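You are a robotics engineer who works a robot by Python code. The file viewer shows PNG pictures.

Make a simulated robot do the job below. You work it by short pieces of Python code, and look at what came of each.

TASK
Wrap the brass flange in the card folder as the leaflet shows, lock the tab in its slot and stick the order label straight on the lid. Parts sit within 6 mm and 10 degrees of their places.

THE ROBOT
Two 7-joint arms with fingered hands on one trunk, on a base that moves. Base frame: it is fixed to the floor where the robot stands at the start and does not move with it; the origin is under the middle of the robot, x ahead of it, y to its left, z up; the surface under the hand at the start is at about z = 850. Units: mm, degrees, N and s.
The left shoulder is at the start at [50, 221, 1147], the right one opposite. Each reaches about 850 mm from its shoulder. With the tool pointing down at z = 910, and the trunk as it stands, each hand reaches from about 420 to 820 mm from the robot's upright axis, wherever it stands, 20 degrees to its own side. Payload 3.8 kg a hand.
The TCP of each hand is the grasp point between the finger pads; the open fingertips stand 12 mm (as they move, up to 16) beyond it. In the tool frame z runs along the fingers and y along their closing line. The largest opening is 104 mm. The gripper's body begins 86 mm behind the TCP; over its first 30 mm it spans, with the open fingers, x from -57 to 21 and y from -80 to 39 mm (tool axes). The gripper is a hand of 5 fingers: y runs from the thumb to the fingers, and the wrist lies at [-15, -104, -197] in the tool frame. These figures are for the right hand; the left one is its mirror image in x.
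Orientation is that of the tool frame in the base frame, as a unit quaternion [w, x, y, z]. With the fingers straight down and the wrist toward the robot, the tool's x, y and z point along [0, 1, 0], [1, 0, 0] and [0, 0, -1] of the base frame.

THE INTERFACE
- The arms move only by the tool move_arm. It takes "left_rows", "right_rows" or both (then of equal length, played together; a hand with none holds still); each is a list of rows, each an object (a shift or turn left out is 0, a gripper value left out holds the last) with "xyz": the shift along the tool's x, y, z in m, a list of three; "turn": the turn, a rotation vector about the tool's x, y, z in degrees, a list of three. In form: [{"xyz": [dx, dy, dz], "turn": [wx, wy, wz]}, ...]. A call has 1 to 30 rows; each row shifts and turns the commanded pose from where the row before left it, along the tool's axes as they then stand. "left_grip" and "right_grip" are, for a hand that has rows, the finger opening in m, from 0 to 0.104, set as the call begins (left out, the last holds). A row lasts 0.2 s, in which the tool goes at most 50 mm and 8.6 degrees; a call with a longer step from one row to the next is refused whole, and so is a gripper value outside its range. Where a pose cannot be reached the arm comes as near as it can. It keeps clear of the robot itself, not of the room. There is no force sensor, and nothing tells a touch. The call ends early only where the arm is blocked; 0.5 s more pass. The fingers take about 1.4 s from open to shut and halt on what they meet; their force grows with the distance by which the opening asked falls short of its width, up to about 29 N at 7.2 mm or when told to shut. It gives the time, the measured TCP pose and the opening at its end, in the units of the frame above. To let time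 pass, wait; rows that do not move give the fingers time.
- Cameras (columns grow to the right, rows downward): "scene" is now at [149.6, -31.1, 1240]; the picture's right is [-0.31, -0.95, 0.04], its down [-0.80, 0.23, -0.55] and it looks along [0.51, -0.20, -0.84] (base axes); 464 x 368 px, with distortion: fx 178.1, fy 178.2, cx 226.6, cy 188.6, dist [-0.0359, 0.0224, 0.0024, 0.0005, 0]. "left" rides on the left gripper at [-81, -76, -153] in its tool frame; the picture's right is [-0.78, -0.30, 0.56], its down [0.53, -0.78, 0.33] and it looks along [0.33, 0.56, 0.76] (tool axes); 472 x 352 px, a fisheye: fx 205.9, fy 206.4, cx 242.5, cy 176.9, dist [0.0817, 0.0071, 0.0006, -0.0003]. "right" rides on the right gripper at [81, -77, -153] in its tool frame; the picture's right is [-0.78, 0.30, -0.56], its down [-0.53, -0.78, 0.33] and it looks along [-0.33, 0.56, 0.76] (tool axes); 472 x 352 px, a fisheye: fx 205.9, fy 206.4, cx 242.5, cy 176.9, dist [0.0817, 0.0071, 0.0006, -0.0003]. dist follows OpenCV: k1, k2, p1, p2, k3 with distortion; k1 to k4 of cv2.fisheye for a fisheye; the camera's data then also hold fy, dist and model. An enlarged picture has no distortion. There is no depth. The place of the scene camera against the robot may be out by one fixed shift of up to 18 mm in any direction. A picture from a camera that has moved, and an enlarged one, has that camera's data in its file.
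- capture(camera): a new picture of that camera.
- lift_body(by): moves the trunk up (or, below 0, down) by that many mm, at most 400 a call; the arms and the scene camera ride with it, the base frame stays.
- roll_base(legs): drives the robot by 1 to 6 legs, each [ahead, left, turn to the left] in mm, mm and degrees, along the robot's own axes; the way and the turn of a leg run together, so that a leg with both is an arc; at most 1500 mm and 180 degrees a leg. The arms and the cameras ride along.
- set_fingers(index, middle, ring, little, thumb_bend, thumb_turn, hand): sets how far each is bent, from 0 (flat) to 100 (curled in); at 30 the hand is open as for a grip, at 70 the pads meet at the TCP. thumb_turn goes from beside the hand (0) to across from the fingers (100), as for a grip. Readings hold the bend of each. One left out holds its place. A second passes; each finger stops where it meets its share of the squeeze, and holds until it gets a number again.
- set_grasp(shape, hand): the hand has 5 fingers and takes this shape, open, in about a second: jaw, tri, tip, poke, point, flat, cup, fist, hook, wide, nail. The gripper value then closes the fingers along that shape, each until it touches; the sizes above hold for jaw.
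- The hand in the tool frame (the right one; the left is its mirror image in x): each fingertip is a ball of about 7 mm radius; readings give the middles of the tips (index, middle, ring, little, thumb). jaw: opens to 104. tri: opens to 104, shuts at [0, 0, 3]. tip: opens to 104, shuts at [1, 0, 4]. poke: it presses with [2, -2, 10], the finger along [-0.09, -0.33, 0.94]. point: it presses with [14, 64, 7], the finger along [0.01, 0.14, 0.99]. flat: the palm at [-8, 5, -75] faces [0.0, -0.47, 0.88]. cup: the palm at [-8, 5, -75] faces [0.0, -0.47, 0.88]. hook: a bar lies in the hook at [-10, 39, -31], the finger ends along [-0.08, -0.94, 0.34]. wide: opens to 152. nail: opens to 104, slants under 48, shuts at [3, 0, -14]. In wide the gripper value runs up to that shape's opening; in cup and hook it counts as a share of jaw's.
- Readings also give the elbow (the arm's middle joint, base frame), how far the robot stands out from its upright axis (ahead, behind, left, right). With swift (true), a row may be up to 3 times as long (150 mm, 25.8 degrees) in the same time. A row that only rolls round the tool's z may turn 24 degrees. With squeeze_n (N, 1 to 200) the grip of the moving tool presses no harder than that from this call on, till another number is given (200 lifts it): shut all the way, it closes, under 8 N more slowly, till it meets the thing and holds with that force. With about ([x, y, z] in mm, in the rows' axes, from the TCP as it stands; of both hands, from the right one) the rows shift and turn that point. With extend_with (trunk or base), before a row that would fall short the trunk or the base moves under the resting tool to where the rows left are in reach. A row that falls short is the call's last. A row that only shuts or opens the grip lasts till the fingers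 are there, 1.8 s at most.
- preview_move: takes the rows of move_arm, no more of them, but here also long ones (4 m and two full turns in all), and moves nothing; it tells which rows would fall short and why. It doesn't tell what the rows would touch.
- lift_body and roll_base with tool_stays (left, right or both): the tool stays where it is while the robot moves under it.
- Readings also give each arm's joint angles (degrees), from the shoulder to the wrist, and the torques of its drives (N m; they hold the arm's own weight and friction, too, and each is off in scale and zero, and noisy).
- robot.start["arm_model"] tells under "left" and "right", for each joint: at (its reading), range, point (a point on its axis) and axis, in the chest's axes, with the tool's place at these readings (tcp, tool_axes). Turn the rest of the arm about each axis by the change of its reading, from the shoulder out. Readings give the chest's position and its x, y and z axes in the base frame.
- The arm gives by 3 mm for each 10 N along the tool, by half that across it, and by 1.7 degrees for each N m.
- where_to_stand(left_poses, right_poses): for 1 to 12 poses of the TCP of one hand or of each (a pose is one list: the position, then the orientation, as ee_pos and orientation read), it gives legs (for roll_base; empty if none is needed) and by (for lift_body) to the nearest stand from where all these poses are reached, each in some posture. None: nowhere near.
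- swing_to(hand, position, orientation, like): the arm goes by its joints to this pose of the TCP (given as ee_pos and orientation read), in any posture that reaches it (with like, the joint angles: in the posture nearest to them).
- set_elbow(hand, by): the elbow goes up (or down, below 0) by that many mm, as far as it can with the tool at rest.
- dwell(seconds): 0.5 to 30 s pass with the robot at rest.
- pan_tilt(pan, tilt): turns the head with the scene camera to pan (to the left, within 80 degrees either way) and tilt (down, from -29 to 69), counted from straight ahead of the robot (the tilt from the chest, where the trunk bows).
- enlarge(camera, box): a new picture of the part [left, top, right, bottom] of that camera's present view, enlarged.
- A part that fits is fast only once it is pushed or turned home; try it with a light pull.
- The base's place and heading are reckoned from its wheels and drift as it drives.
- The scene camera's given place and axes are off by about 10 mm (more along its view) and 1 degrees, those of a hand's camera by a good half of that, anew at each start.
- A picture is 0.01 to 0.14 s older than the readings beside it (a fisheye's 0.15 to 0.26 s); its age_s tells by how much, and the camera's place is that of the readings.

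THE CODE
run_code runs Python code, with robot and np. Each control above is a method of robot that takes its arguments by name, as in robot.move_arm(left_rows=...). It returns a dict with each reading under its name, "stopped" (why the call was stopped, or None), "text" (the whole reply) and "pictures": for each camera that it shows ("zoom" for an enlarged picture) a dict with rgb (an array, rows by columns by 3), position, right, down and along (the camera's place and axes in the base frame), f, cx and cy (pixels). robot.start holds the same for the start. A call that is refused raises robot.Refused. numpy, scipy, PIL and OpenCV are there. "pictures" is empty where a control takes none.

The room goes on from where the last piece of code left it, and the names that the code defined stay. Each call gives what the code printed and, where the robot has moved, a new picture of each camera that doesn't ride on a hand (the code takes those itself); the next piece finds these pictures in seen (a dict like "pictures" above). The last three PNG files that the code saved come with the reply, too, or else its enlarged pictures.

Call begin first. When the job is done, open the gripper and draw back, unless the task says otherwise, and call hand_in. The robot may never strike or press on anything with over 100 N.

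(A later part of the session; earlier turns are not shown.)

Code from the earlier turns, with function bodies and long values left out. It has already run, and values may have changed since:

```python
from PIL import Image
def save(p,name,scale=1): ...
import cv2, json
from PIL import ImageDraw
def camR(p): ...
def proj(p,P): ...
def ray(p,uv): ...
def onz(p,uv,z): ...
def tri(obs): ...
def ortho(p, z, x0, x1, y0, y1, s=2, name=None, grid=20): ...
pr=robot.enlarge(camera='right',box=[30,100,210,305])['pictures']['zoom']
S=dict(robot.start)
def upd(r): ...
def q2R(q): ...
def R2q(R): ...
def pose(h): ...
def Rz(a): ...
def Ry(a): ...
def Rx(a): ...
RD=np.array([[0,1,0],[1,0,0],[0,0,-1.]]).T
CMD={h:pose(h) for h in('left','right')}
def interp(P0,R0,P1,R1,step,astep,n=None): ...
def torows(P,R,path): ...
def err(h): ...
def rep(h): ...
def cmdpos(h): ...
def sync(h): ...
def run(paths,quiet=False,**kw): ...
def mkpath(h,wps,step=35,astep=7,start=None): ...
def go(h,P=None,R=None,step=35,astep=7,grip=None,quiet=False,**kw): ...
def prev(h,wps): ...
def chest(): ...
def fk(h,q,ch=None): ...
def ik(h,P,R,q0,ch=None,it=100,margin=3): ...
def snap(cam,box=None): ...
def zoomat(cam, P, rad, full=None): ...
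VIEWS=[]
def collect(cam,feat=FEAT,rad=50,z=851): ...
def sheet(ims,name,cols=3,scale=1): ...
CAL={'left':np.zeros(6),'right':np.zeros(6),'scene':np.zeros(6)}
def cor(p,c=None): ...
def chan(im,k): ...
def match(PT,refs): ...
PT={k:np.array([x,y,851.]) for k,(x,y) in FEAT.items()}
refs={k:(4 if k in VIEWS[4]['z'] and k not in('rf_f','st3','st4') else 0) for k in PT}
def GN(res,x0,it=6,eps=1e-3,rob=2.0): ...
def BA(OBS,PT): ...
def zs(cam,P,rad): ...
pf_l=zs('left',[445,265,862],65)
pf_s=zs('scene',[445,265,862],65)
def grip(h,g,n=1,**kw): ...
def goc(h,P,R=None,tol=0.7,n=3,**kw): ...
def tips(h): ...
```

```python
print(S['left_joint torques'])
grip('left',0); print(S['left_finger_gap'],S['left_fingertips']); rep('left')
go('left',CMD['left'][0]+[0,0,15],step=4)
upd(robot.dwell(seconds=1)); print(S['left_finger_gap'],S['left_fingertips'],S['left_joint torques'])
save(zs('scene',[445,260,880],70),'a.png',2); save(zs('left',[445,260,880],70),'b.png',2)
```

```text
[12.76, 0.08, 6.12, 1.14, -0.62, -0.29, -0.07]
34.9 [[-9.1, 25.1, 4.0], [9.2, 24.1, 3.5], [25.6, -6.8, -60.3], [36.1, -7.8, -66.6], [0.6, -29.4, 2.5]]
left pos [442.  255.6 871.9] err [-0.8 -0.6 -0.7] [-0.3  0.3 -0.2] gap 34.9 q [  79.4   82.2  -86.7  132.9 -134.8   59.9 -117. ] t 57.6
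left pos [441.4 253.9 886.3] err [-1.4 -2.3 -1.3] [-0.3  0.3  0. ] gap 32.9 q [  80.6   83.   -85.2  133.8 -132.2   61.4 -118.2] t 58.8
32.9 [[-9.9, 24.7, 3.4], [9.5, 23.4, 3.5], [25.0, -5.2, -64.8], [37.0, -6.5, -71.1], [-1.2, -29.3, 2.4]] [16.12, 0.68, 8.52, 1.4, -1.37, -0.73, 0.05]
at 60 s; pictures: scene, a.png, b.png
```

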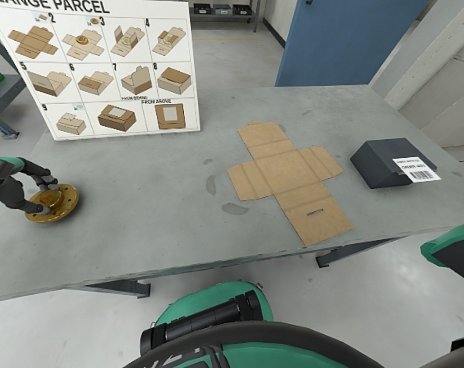

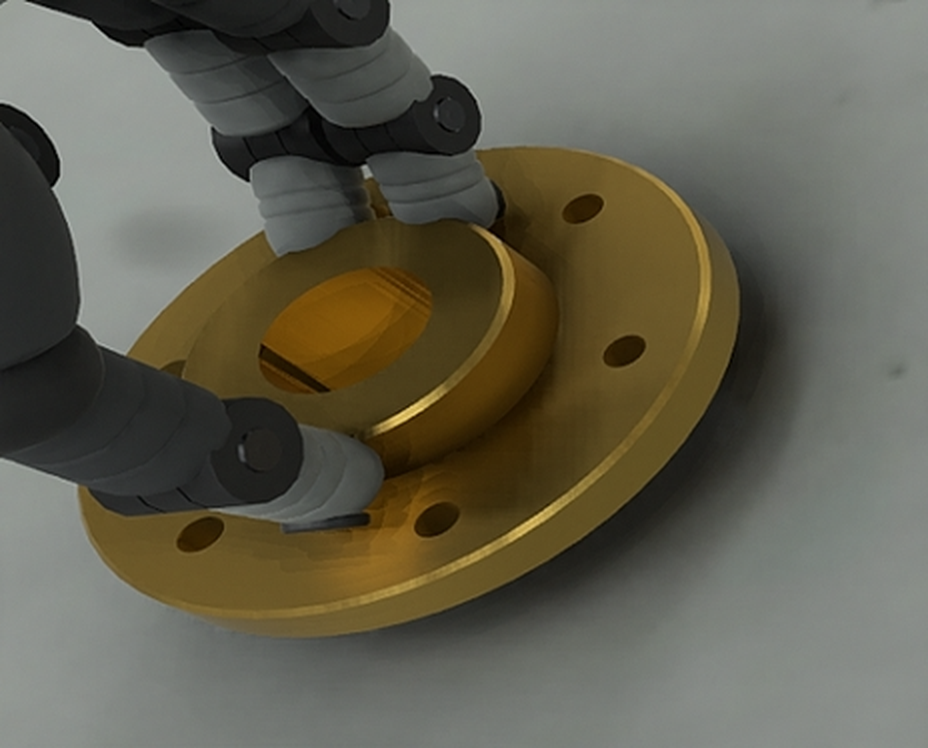

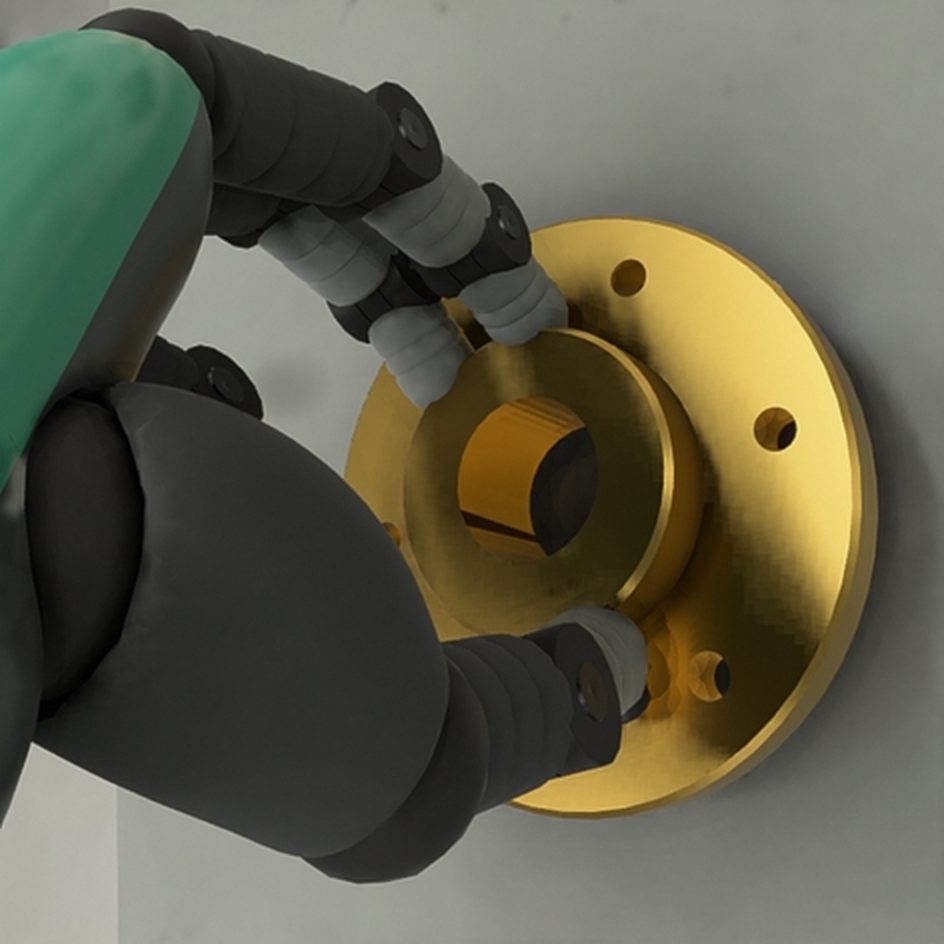

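```python
pa=zs('scene',[445,260,880],70); pb=zs('left',[445,260,880],70)
H=[]
for a,b in [((583,209),(628,277)),((624,351),(775,429)),((437,519),(710,676))]:
    X,e=tri([(pa,np.array(a)/2-.25),(pb,np.array(b)/2-.25)]); print(X,e); H.append(X)
n=np.cross(H[1]-H[0],H[2]-H[0]); print(n/np.linalg.norm(n)*100)
print(tri([(pa,np.array((346,330))/2-.25),(pb,np.array((527,478))/2-.25)])); print(tips('left'))
upd(robot.dwell(seconds=3)); print(S['left_finger_gap'],S['left_fingertips'])
save(zs('left',[445,260,880],70),'b.png',2)
```

```text
[467.3 228.8 876. ] [1.1, 1.1]
[433.7 218.2 874.8] [1.1, 1.1]
[407.4 242.6 873.9] [1.1, 1.1]
[  3.4  -0.3 -99.9]
(array([441.4, 253.6, 886.3]), [1.2, 1.2])
[[466.4 244.1 882.6]
 [465.1 263.5 882.4]
 [436.9 279.4 950.8]
 [435.6 291.4 957. ]
 [412.4 252.8 883.9]]
33.8 [[-8.4, 24.9, 4.1], [9.5, 23.4, 3.5], [25.0, -5.2, -64.8], [37.0, -6.5, -71.1], [-1.2, -29.3, 2.4]]
at 63 s; pictures: scene, b.png
```

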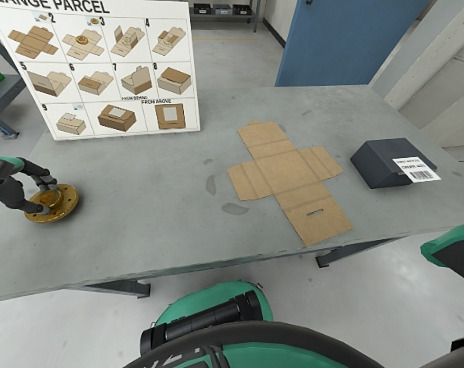

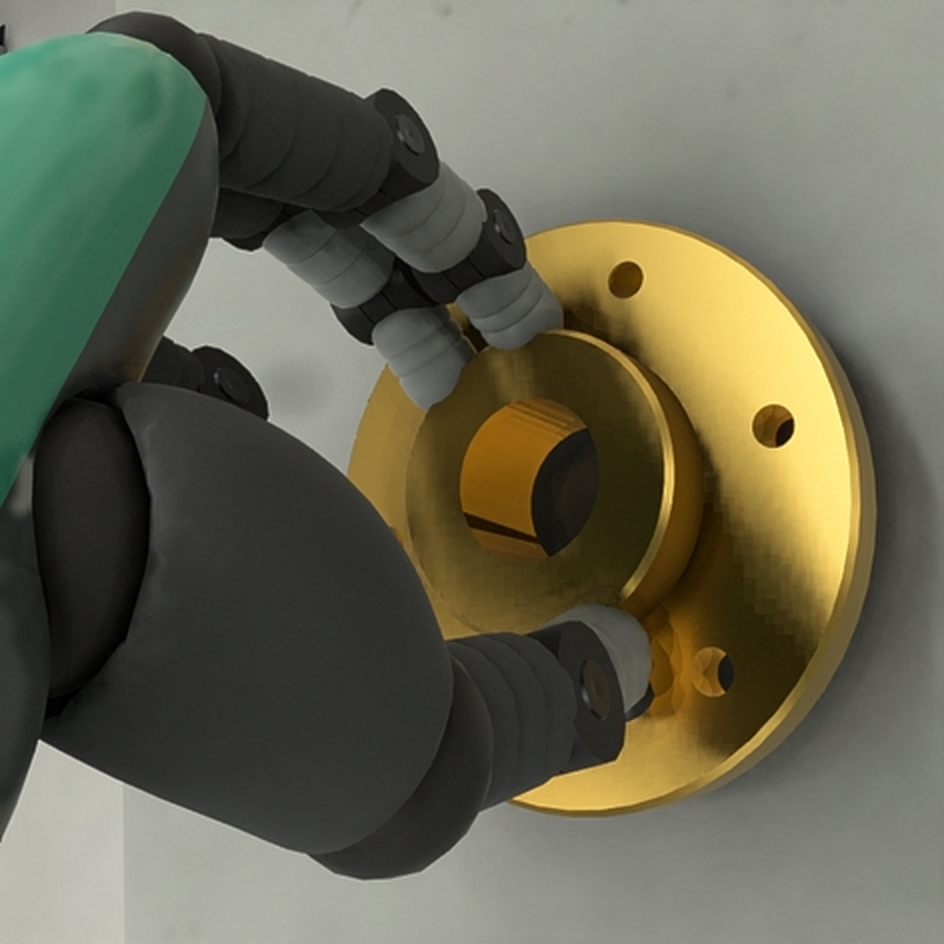

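```python
go('left',[450,200,895],step=10)
go('left',[470,-40,895],step=20)
print(S['left_finger_gap'],S['left_fingertips'])
go('right',[430,-420,1150])
a=snap('left')
upd(robot.pan_tilt(pan=-80,tilt=50)); b=snap('scene')
upd(robot.pan_tilt(pan=0,tilt=40)); 
sheet([a,b],'a.png',2,1.5)
```

```text
left pos [451.4 200.1 895.6] err [1.4 0.1 0.6] [-0.3  0.3  0. ] gap 33.4 q [  84.6   71.8  -87.   133.3 -133.9   69.7 -110.7] t 64.6
left pos [469.4 -43.1 896.8] err [-0.6 -3.1  1.8] [-0.3  0.3  0. ] gap 33.3 q [  86.5   21.5  -88.3  110.2 -137.8   89.8  -91.9] t 68.3
33.3 [[-8.4, 24.9, 4.1], [8.5, 23.7, 3.1], [25.0, -5.2, -64.8], [37.0, -6.5, -71.1], [-0.3, -29.2, 2.3]]
right pos [ 432.3 -422.3 1152. ] err [ 2.3 -2.3  2. ] [0.2 0.2 0.2] gap 0.0 q [ 41.  111.6 -10.6 110.1 106.5 -69.7  15.7] t 70.5
at 74 s; pictures: scene, a.png
```

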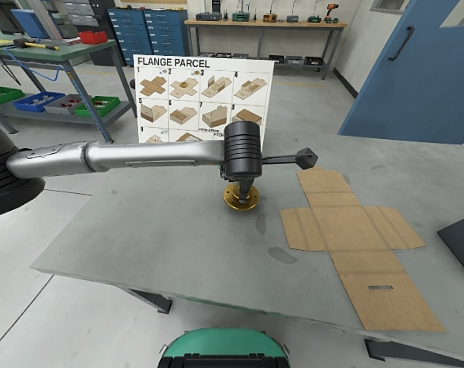

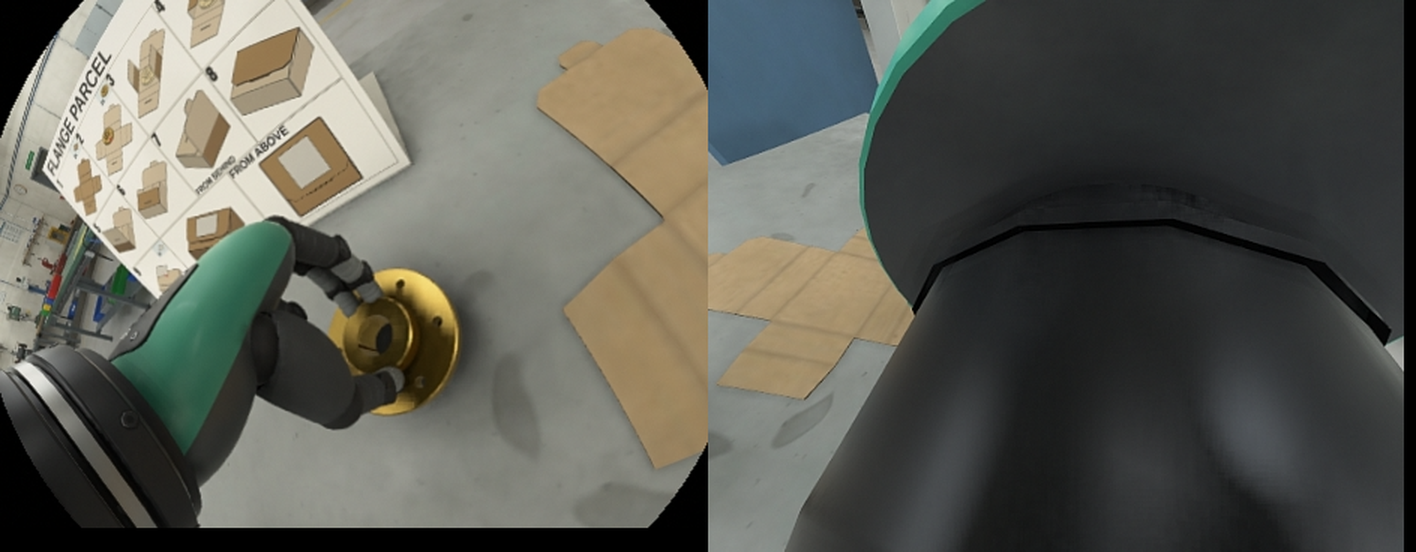

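```python
ortho(cor(VIEWS[1]['full']),0,-600,2400,-2400,600,0.3,'a.png',grid=200)
ortho(cor(VIEWS[0]['full']),0,-600,2400,-2400,600,0.3,'b.png',grid=200)
print(S['stands out'],S['right_elbow'])
```

```text
[531.0, 316.0, 350.0, 565.0] [17.8, -493.8, 1250.9]
at 74 s; pictures: a.png, b.png
```

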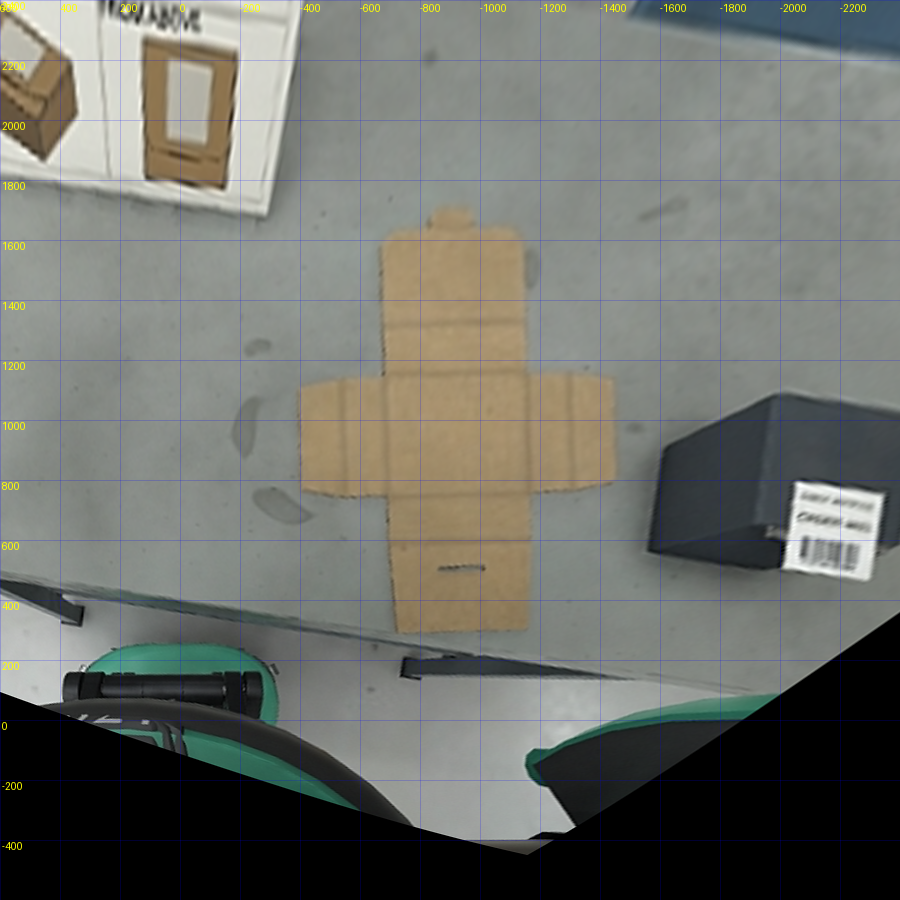

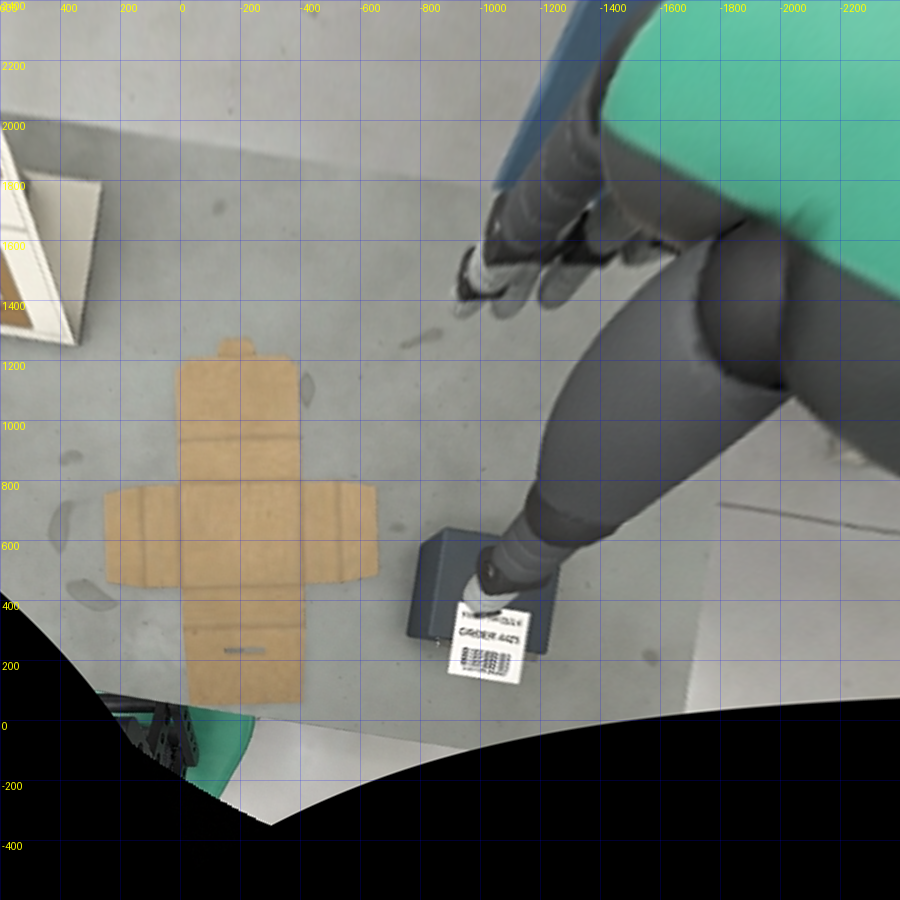

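```python
r=upd(robot.roll_base(legs=[[-150,-304,0]],tool_stays='left')); print(r['text'])
sync('left'); sync('right'); print(CMD)
upd(robot.pan_tilt(pan=0,tilt=35))
save(snap('left'),'a.png',2)
```

```text
clock: 81.3
left_ee_pos: [472.8, -28.9, 895.6]
left_orientation: [0.0, 0.707, 0.707, -0.004]
left_finger_gap: 31.2
left_shape: tri
left_bend: [56.0, 57.0, 100.0, 100.0, 55.0, 100.0]
left_fingertips: [[-8.8, 24.9, 4.8], [9.7, 24.7, 5.0], [25.0, -5.2, -64.8], [37.0, -6.5, -71.1], [0.2, -28.8, 2.9]]
left_joint angles: [86.3, 56.1, -83.7, 92.5, -121.0, 58.0, -136.1]
left_joint torques: [26.84, 0.65, 9.84, 1.53, -1.14, -1.04, 0.06]
left_elbow: [89.2, 154.5, 1115.2]
right_ee_pos: [286.8, -712.7, 1151.8]
right_orientation: [-0.002, 0.705, 0.709, 0.0]
right_finger_gap: 0.0
right_shape: nail
right_bend: [77.0, 100.0, 100.0, 100.0, 51.0, 100.0]
right_fingertips: [[4.6, 2.8, -14.2], [-8.2, -2.6, -59.4], [-25.1, -4.6, -65.7], [-37.1, -6.0, -71.6], [2.1, -5.3, -15.6]]
right_joint angles: [41.0, 111.6, -10.6, 110.1, 106.5, -69.7, 15.7]
right_joint torques: [5.67, 10.42, 8.03, -3.26, -0.31, 0.65, -0.23]
right_elbow: [-128.0, -785.7, 1249.1]
trunk travel left (down, up): [-227.0, 229.0]
robot x, y, heading: [-146.0, -289.6, -0.0]
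stands out: [680.0, 361.0, 515.0, 566.0]
chest position: [-134.4, -291.9, 1154.7]
chest axes: [[0.9903, 0.0023, -0.139], [-0.0023, 1.0, 0.0004], [0.139, -0.0001, 0.9903]]
head pan, tilt: [-0.1, 40.0]
{'left': (array([472.8, -30. , 895.6]), array([[-0.,  1., -0.],
       [ 1., -0., -0.],
       [-0., -0., -1.]])), 'right': (array([ 285.9, -712.7, 1150.9]), array([[-0.,  1., -0.],
       [ 1.,  0.,  0.],
       [ 0., -0., -1.]]))}
at 82 s; pictures: scene, a.png
```

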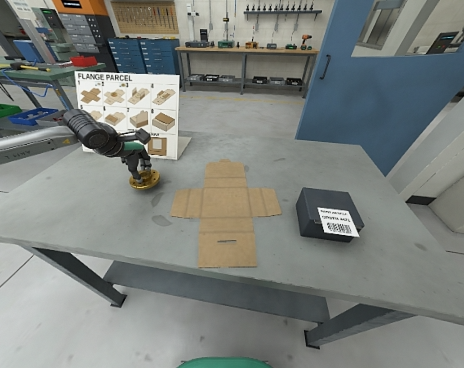

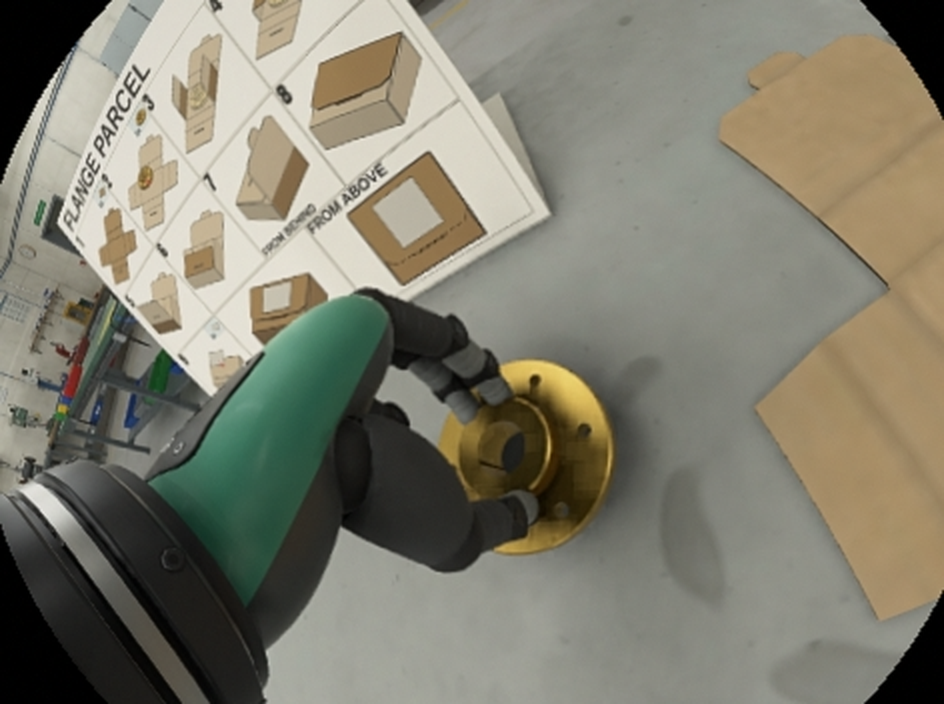

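```python
go('left',[394,-290,905],RD,step=20)
TPL={k:(cor(VIEWS[refs[k]]['z'][k]),PT[k].copy()) for k in PT}   # templates in the first frame
def match1(p,k,X,rng=22):
    ref,X0=TPL[k]; h=18 if k not in('slot','tab','st2','st4') else 28; s=4
    T=chan(ortho(ref,X0[2],X0[0]-h,X0[0]+h,X0[1]-h,X0[1]+h,s,grid=0),k); H=h+rng
    I=chan(ortho(p,X[2],X[0]-H,X[0]+H,X[1]-H,X[1]+H,s,grid=0),k)
    m=cv2.matchTemplate(I,T,cv2.TM_CCOEFF_NORMED); _,mx,_,(a,b)=cv2.minMaxLoc(m)
    if mx<(0.85 if k.startswith('st') else 0.95) or not(0<a<m.shape[1]-1 and 0<b<m.shape[0]-1): return None
    da=(m[b,a-1]-m[b,a+1])/(2*(m[b,a-1]-2*m[b,a]+m[b,a+1])); db=(m[b-1,a]-m[b+1,a])/(2*(m[b-1,a]-2*m[b,a]+m[b+1,a]))
    return X+np.array([-(b+db-rng*s)/s,-(a+da-rng*s)/s,0])
def seefeat(cam,keys,PT):
    f=snap(cam); H,W=f['rgb'].shape[:2]; out={}
    for k in keys:
        uv=proj(f,PT[k])[0]
        if not np.all(np.isfinite(uv)) or not(12<uv[0]<W-12 and 12<uv[1]<H-12): continue
        raw=zoomat(cam,PT[k],50,f); Y=match1(cor(raw),k,PT[k])
        if Y is not None: out[k]=(Y,raw,proj(cor(raw),Y)[0])
    return out
def rigid2(A,B):
    A=np.array(A)[:,:2];B=np.array(B)[:,:2]; a=A-A.mean(0); b=B-B.mean(0)
    th=np.degrees(np.arctan2((a[:,0]*b[:,1]-a[:,1]*b[:,0]).sum(),(a*b).sum())); R=Rz(th)
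    t=np.r_[B.mean(0)-R[:2,:2]@A.mean(0),0]; return th,t,np.abs(A@R[:2,:2].T+t[:2]-B).max()
o=seefeat('left',list(PT),PT)
for k in o: print(k,o[k][0]-PT[k])
th,t,e=rigid2([TPL[k][1] for k in o],[o[k][0] for k in o]); print(th,t,e)
save(snap('left'),'a.png',2)
```

```text
left pos [ 393.5 -291.1  904.8] err [-0.5 -1.1 -0.2] [-0.2 -0.3  0. ] gap 31.2 q [  87.5   26.6  -86.2  101.9 -135.5   81.6 -102.7] t 85.6
lf_f [ 1.9 10.5  0. ]
i_lf [2.8 9.4 0. ]
i_rb [3.1 9.6 0. ]
i_rf [3.1 9.4 0. ]
rf_b [ 3. 10.  0.]
rf_f [ 2.6 11.   0. ]
lid_l [ 4.5 10.7  0. ]
lid_r [3.8 9.9 0. ]
tab [ 4.2 10.3  0. ]
st3 [ 5.7 10.9  0. ]
st4 [ 2.3 10.5  0. ]
0.016681132687341588 [ 3.3 10.   0. ] 2.374077560597698
at 86 s; pictures: scene, a.png
```

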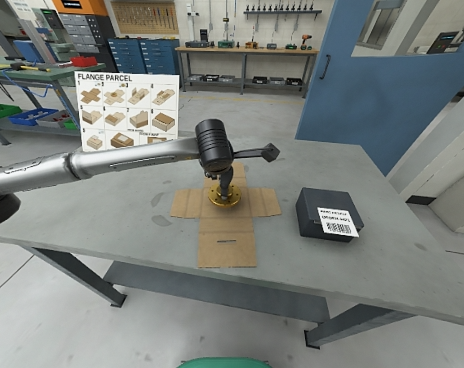

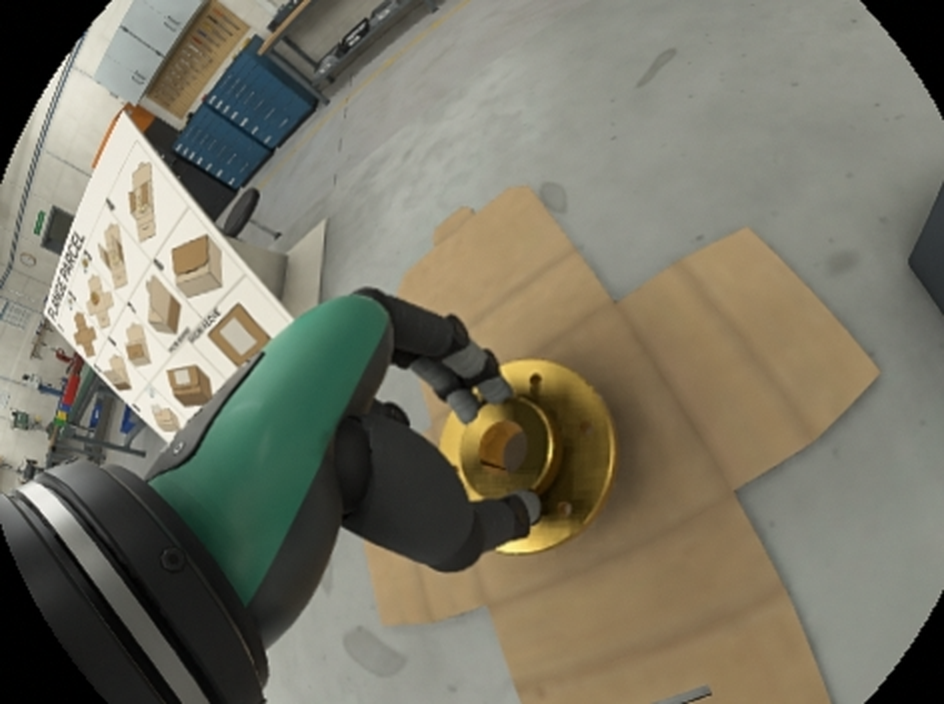

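```python
for k in PT: PT[k]=TPL[k][1]+np.array([3.1,9.8,0])
goc('left',[395.4,-295.7,882],RD,step=8)
p=zs('left',[395,-296,860],100)
ortho(p,853,315,475,-385,-205,4,'a.png',grid=10); ortho(p,882,315,475,-385,-205,4,'b.png',grid=10)
```

```text
left at [ 395.6 -296.1  881.6] off [ 0.2 -0.4 -0.4] cmd [ 395.4 -295.1  882.2] rot [-0.2 -0.2  0. ]
at 87 s; pictures: scene, a.png, b.png
```

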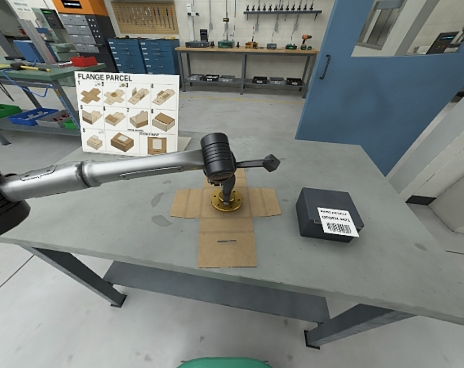

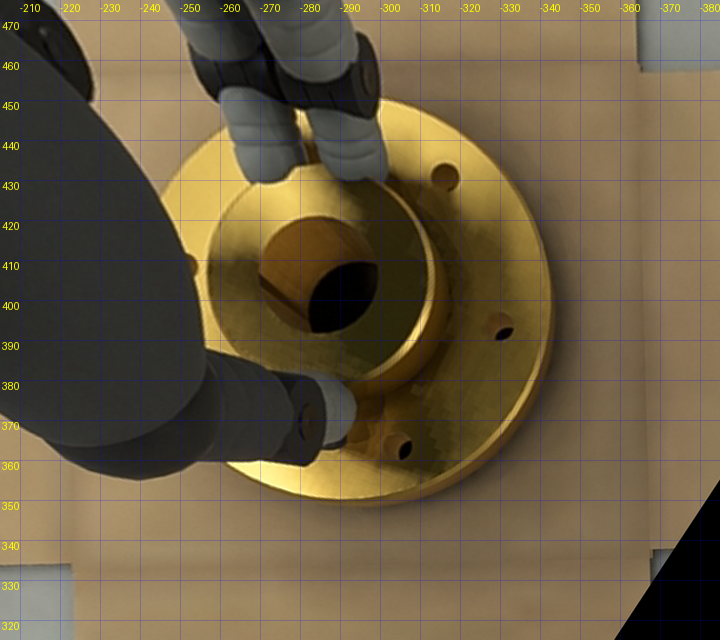

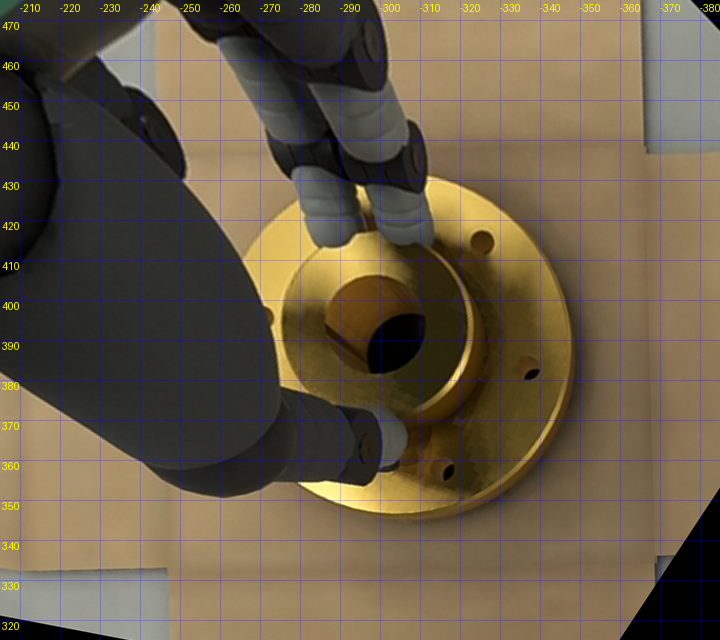

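```python
goc('left',[396.6,-292,881],RD,step=8)
go('left',CMD['left'][0]+[0,0,-6.5],step=2); print(S['left_joint torques'])
grip('left',62); rep('left')
go('left',CMD['left'][0]+[0,0,60],step=10)
go('left',[430,-210,1000])
p=zs('left',[395,-296,860],110)
ortho(p,853,315,475,-385,-205,4,'a.png',grid=10); ortho(p,875,315,475,-385,-205,4,'b.png',grid=10)
```

```text
left at [ 396.7 -291.6  880.9] off [ 0.1  0.4 -0.1] cmd [ 396.6 -292.   881. ] rot [-0.2 -0.2  0. ]
left pos [ 396.1 -292.7  876.8] err [-0.5 -0.7  2.3] [-0.2 -0.2  0. ] gap 31.0 q [  85.3   25.8  -88.2   99.8 -138.2   78.8 -101.7] t 88.8
[24.75, -1.41, 8.2, 2.12, -1.43, -0.35, -0.13]
left pos [ 396.3 -291.9  874.3] err [-0.3  0.1 -0.2] [-0.1 -0.2  0. ] gap 63.0 q [  85.1   25.7  -88.4   99.7 -138.4   78.7 -101.6] t 91.2
left pos [ 396.4 -293.8  935.5] err [-0.2 -1.8  1. ] [-0.1 -0.1  0. ] gap 63.3 q [  90.3   25.8  -84.5  101.  -132.2   83.4 -104.4] t 92.8
left pos [ 430.  -212.4 1000.2] err [ 0.  -2.4  0.2] [-0.2 -0.2  0.1] gap 63.3 q [  95.3   36.7  -79.   100.4 -123.4   82.2 -117.1] t 94.1
at 94 s; pictures: scene, a.png, b.png
```

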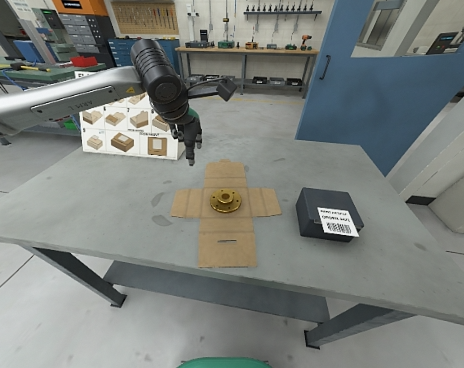

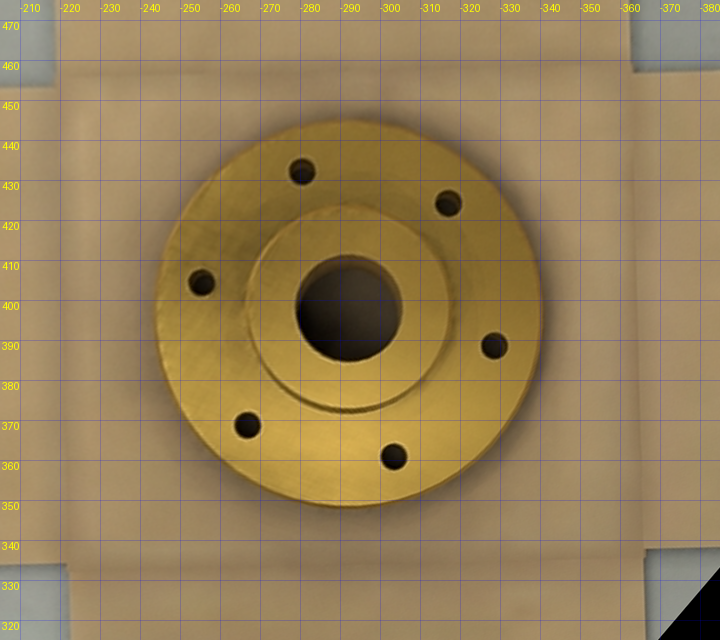

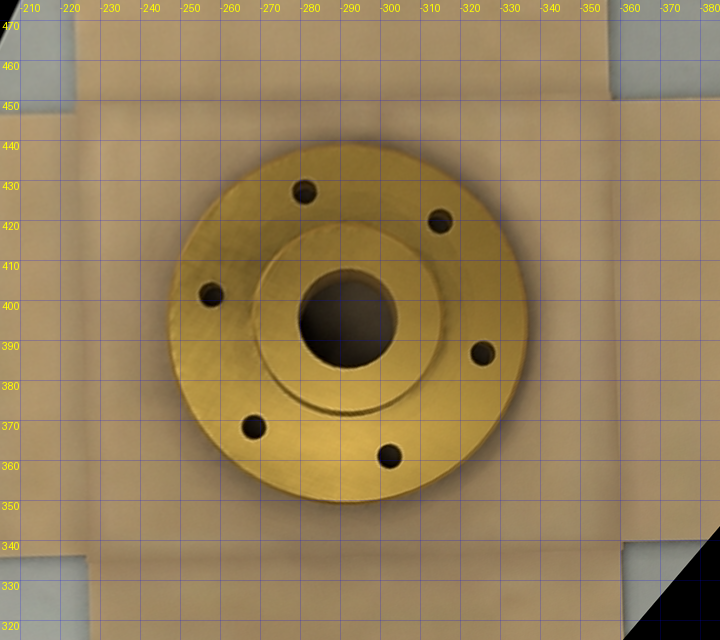

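```python
go('right',[400,-420,1050],Rz(10)@RD); upd(robot.dwell(seconds=0.6))
ol=seefeat('left',list(PT),PT); orr=seefeat('right',list(PT),PT)
for o in (ol,orr):
    print({k:np.round(o[k][0]-PT[k],1)[:2].tolist() for k in o})
A=[TPL[k][1] for o in(ol,orr) for k in o]; B=[o[k][0] for o in(ol,orr) for k in o]
th,t,e=rigid2(A,B); print(th,t,e)
for k in PT: PT[k]=Rz(th)@TPL[k][1]+t
go('left',[400,-50,1080]); go('right',[400,-560,1080],RD)
def calscene(keys):
    o=seefeat('scene',keys,PT); c0=CAL['scene'].copy()
    def res(c): return np.r_[np.concatenate([np.cross(PT[k]-cor(o[k][1],c)['position'],ray(cor(o[k][1],c),o[k][2])[0]) for k in o])/0.3,(c-c0)/np.array([4,4,4,.7,.7,.7])]
    c,r,sd=GN(res,c0); CAL['scene']=c; print('scene',len(o),np.round(c,2).tolist(),np.abs(r[:-6]).max()*.3,np.round(sd,2).tolist())
calscene(list(PT)); calscene(list(PT))
def mosaic(ps,z,x0,x1,y0,y1,s,name,grid=10):
    acc=0;wt=0
    for p in ps:
        im=ortho(p,z,x0,x1,y0,y1,s,grid=0).astype(float); q=dict(p); H,W=p['rgb'].shape[:2]
        yy,xx=np.mgrid[:H,:W]; q['rgb']=(np.minimum(np.minimum(xx,W-1-xx),np.minimum(yy,H-1-yy)).clip(0,255)).astype(np.uint8)
        w=ortho(q,z,x0,x1,y0,y1,s,grid=0).astype(float)[...,None]**4; acc=acc+im*w; wt=wt+w
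    im=(acc/(wt+1e-6)).astype(np.uint8); I=Image.fromarray(im); d=ImageDraw.Draw(I,'RGBA'); H,W=im.shape[:2]
    for x in range(int(np.ceil(x0/grid))*grid,int(x1)+1,grid):
        d.line([(0,(x1-x)*s),(W,(x1-x)*s)],fill=(0,0,255,50)); d.text((2,(x1-x)*s),str(x),fill=(255,255,0,255))
    for y in range(int(np.ceil(y0/grid))*grid,int(y1)+1,grid):
        d.line([((y1-y)*s,0),((y1-y)*s,H)],fill=(0,0,255,50)); d.text(((y1-y)*s,2),str(y),fill=(255,255,0,255))
    I.save(name)
ps=[cor(p) for k,p in VIEWS[4]['z'].items()]
mosaic(ps,853,480,640,-390,-215,5,'a.png')
ps=[cor(p) for k,p in VIEWS[0]['z'].items()]+[pr]*0
mosaic(ps,853,180,350,-390,-215,5,'b.png')
```

```text
right pos [ 399.3 -422.6 1051.7] err [-0.7 -2.6  1.7] [ 0.1 -0.1 -0. ] gap 0.0 q [-32.5 139.9  47.6 108.4  92.5 -49.5  54.8] t 96.8
{'lf_f': [-1.3, 2.3], 'i_lb': [0.1, 1.6], 'i_lf': [-0.3, 1.5], 'i_rb': [-0.2, 1.4], 'i_rf': [-0.2, 1.4], 'rf_b': [-0.2, 1.5], 'lid_l': [-0.0, 1.5], 'lid_r': [-0.1, 1.5], 'tab': [-0.2, 1.4], 'slot': [-1.0, 2.2], 'st3': [-1.3, 1.4]}
{'lf_b': [-2.2, 2.9], 'lf_f': [-2.2, 2.9], 'i_lb': [-0.9, 2.0], 'i_lf': [-1.4, 2.0], 'i_rb': [-1.2, 1.4], 'i_rf': [-1.5, 1.4], 'rf_b': [-1.3, 1.2], 'rf_f': [-2.0, 2.2], 'lid_l': [-0.7, 2.0], 'lid_r': [-0.9, 1.4], 'tab': [-0.8, 1.4], 'slot': [-2.3, 2.5], 'ff_r': [-2.4, 2.4], 'st3': [-2.1, 1.4]}
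-0.05908402498218907 [ 2.4 12.1  0. ] 1.3094258030698143
left pos [ 401.5  -50.4 1077.4] err [ 1.5 -0.4 -2.6] [-0.3 -0.3  0. ] gap 63.3 q [  98.8   61.4  -70.1  107.8 -109.6   83.  -135.4] t 99.0
right pos [ 397.  -560.6 1080. ] err [-3.  -0.6  0. ] [-0.   0.3  0.1] gap 0.0 q [-26.4 121.1  44.8 107.3  91.2 -59.7  44.1] t 100.4
scene 15 [3.22, -5.78, -16.58, -0.1, 0.23, 0.15] 0.9391015203720485 [0.31, 0.63, 0.58, 0.07, 0.05, 0.03]
scene 15 [3.22, -5.71, -16.51, -0.1, 0.24, 0.15] 0.9562731659455039 [0.31, 0.63, 0.58, 0.07, 0.05, 0.03]
at 100 s; pictures: scene, a.png, b.png
```

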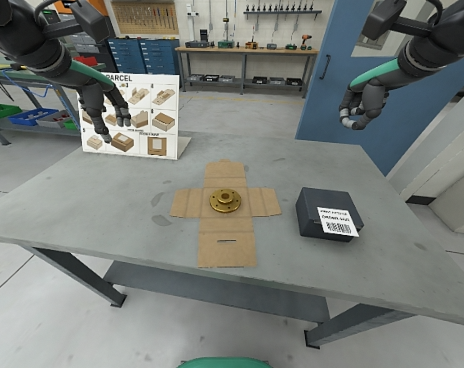

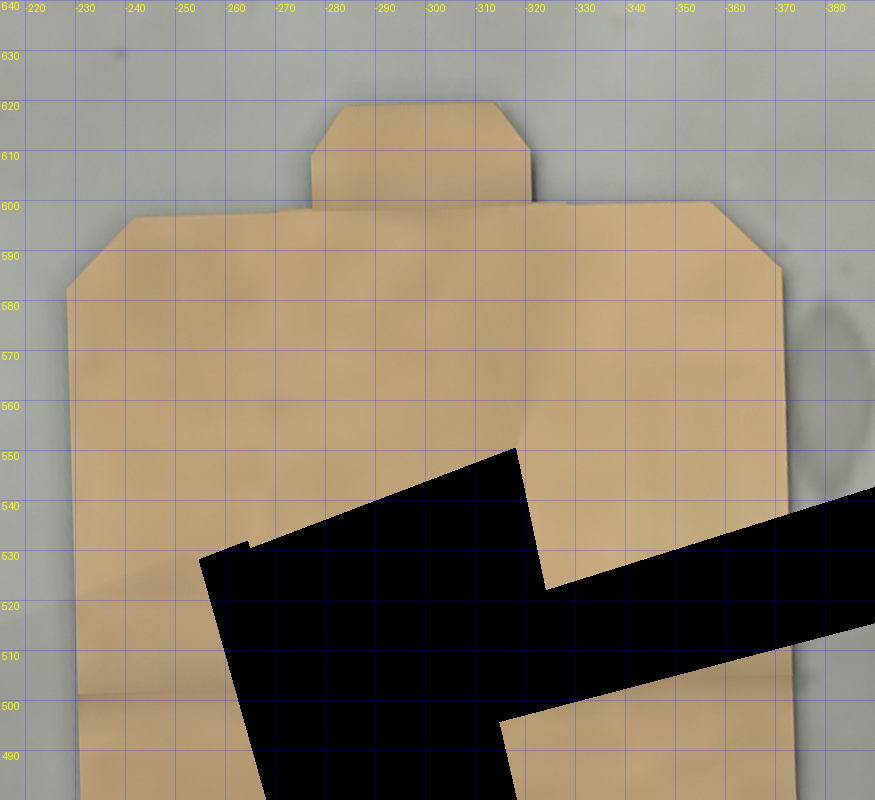

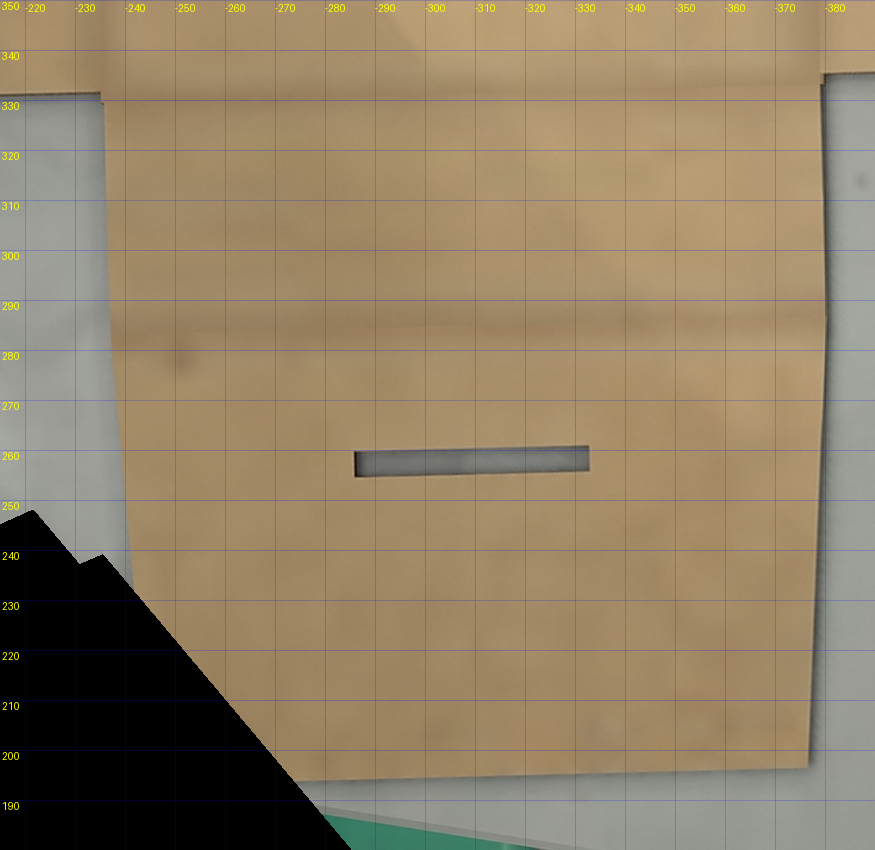

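```python
CC=Rz(th)@np.array([392.8,-304.4,0])+t; CY=1.55+th; print(CC,CY)
go('right',[330,-340,1180],Rz(90)@RD,grip=40)
upd(robot.dwell(seconds=0.6)); T=tips('right'); print(T,S['right_fingertips'],S['right_bend'])
pn=zs('scene',(T[0]+T[4])/2+[0,0,20],60); save(pn,'a.png',2)
pn2=zs('right',(T[0]+T[4])/2,45); save(pn2,'b.png',2)
```

```text
[ 394.8 -292.7    0. ] 1.490915975017811
right pos [ 330.2 -342.1 1178.2] err [ 0.2 -2.1 -1.8] [ 0.1 -0.   0.1] gap 40.4 q [-45.5 143.7  76.8  83.9 143.2 -74.6 -43.6] t 104.0
[[ 329.3 -315.3 1191.6]
 [ 338.  -346.3 1225.1]
 [ 355.4 -349.7 1233.6]
 [ 366.3 -350.2 1239.8]
 [ 329.  -370.4 1192.3]] [[1.0, 27.0, -13.6], [-7.6, -3.9, -47.2], [-25.0, -7.3, -55.7], [-35.9, -7.8, -61.9], [1.5, -28.1, -14.5]] [64.0, 93.0, 95.0, 96.0, 43.0, 100.0]
at 105 s; pictures: scene, a.png, b.png
```

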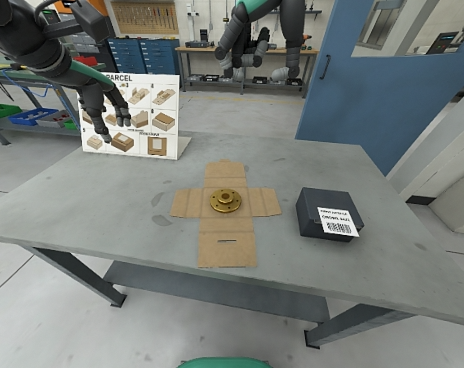

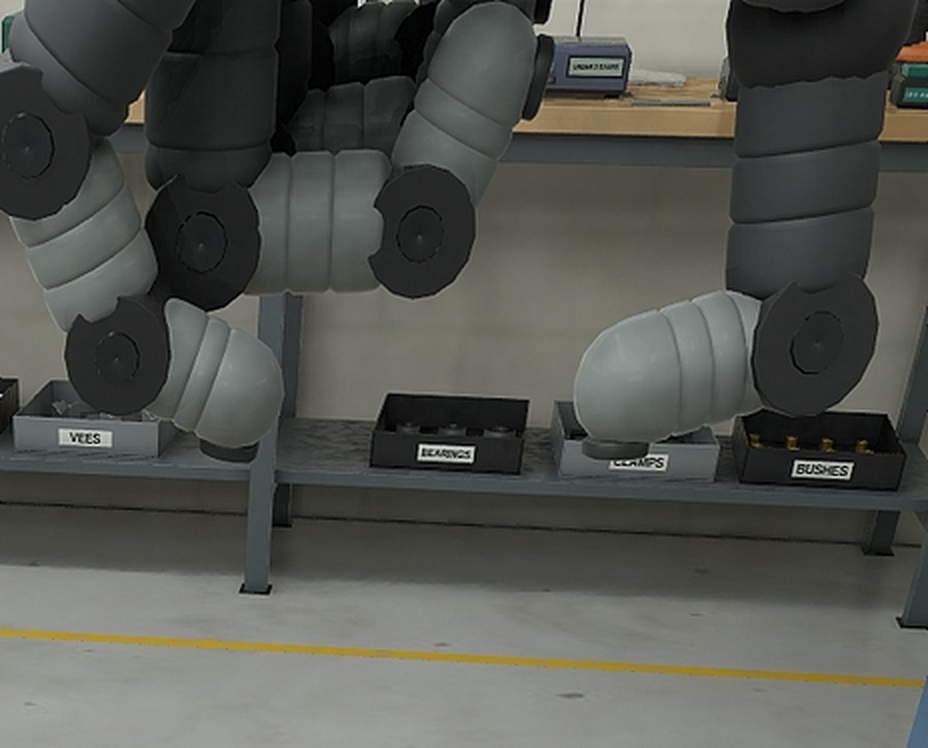

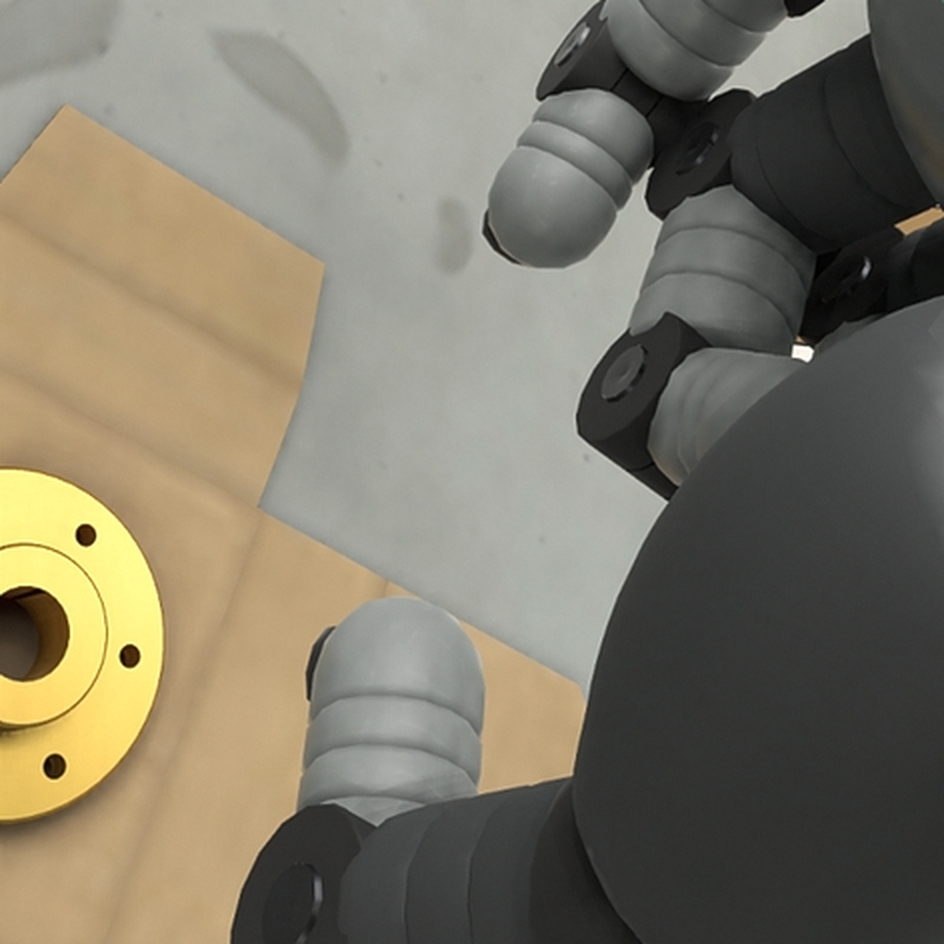

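```python
def sideview(p,h,x,y0,y1,z0,z1,s,name=None,grid=5):
    # picture of the tool's y-z plane at tool x; right=-y, down=+z
    P,R=pose(h); W=int((y1-y0)*s); H=int((z1-z0)*s)
    YY,ZZ=np.meshgrid(y1-(np.arange(W)+.5)/s,z0+(np.arange(H)+.5)/s)
    uv=proj(p,np.stack([np.full(YY.size,x),YY.ravel(),ZZ.ravel()],1)@R.T+P).reshape(H,W,2).astype(np.float32)
    I=Image.fromarray(cv2.remap(p['rgb'],uv[...,0],uv[...,1],cv2.INTER_CUBIC)); d=ImageDraw.Draw(I,'RGBA')
    for y in range(y0,y1+1,grid): d.line([((y1-y)*s,0),((y1-y)*s,H)],fill=(0,255,255,50)); d.text(((y1-y)*s,2),str(y),fill=(255,255,0,255))
    for z in range(z0,z1+1,grid): d.line([(0,(z-z0)*s),(W,(z-z0)*s)],fill=(0,255,255,50)); d.text((2,(z-z0)*s),str(z),fill=(255,255,0,255))
    for t in S[h+'_fingertips']: d.ellipse([(y1-t[1]-7)*s,(t[2]-7-z0)*s,(y1-t[1]+7)*s,(t[2]+7-z0)*s],outline=(255,0,0,150))
    if name: I.save(name)
    return np.array(I)
print(cor(snap('scene'))['position'])
go('right',[240,-300,1240],Rz(90)@RD,grip=46); upd(robot.dwell(seconds=0.6))
upd(robot.pan_tilt(pan=0,tilt=10))
T=tips('right'); print(S['right_fingertips'],S['right_bend'])
a=sideview(zs('scene',(T[0]+T[4])/2+[0,0,20],70),'right',1,-70,70,-70,10,7,'a.png')
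upd(robot.set_fingers(index=100,hand='right')); print(S['right_fingertips'],S['right_bend'])
b=sideview(zs('scene',(T[0]+T[4])/2+[0,0,20],70),'right',1,-70,70,-70,10,7,'b.png')
c=sideview(zs('scene',T[4],20),'right',1,-55,-15,-30,5,20,'c.png')
```

```text
[  29.3 -297.4 1249.1]
right pos [ 239.6 -301.1 1239.7] err [-0.4 -1.1 -0.3] [-0.  -0.1  0.1] gap 45.5 q [-36.6 143.2  82.1  94.3 146.1 -73.9 -29.3] t 105.9
[[1.1, 30.4, -14.2], [-7.6, -3.9, -47.2], [-25.0, -7.3, -55.7], [-35.9, -7.8, -61.9], [2.1, -30.1, -15.1]] [61.0, 93.0, 95.0, 96.0, 40.0, 100.0]
[[6.0, -5.4, -32.8], [-7.6, -3.9, -47.2], [-25.0, -7.3, -55.7], [-35.9, -7.8, -61.9], [2.1, -30.1, -15.1]] [86.0, 93.0, 95.0, 96.0, 40.0, 100.0]
at 109 s; pictures: scene, a.png, b.png, c.png
```

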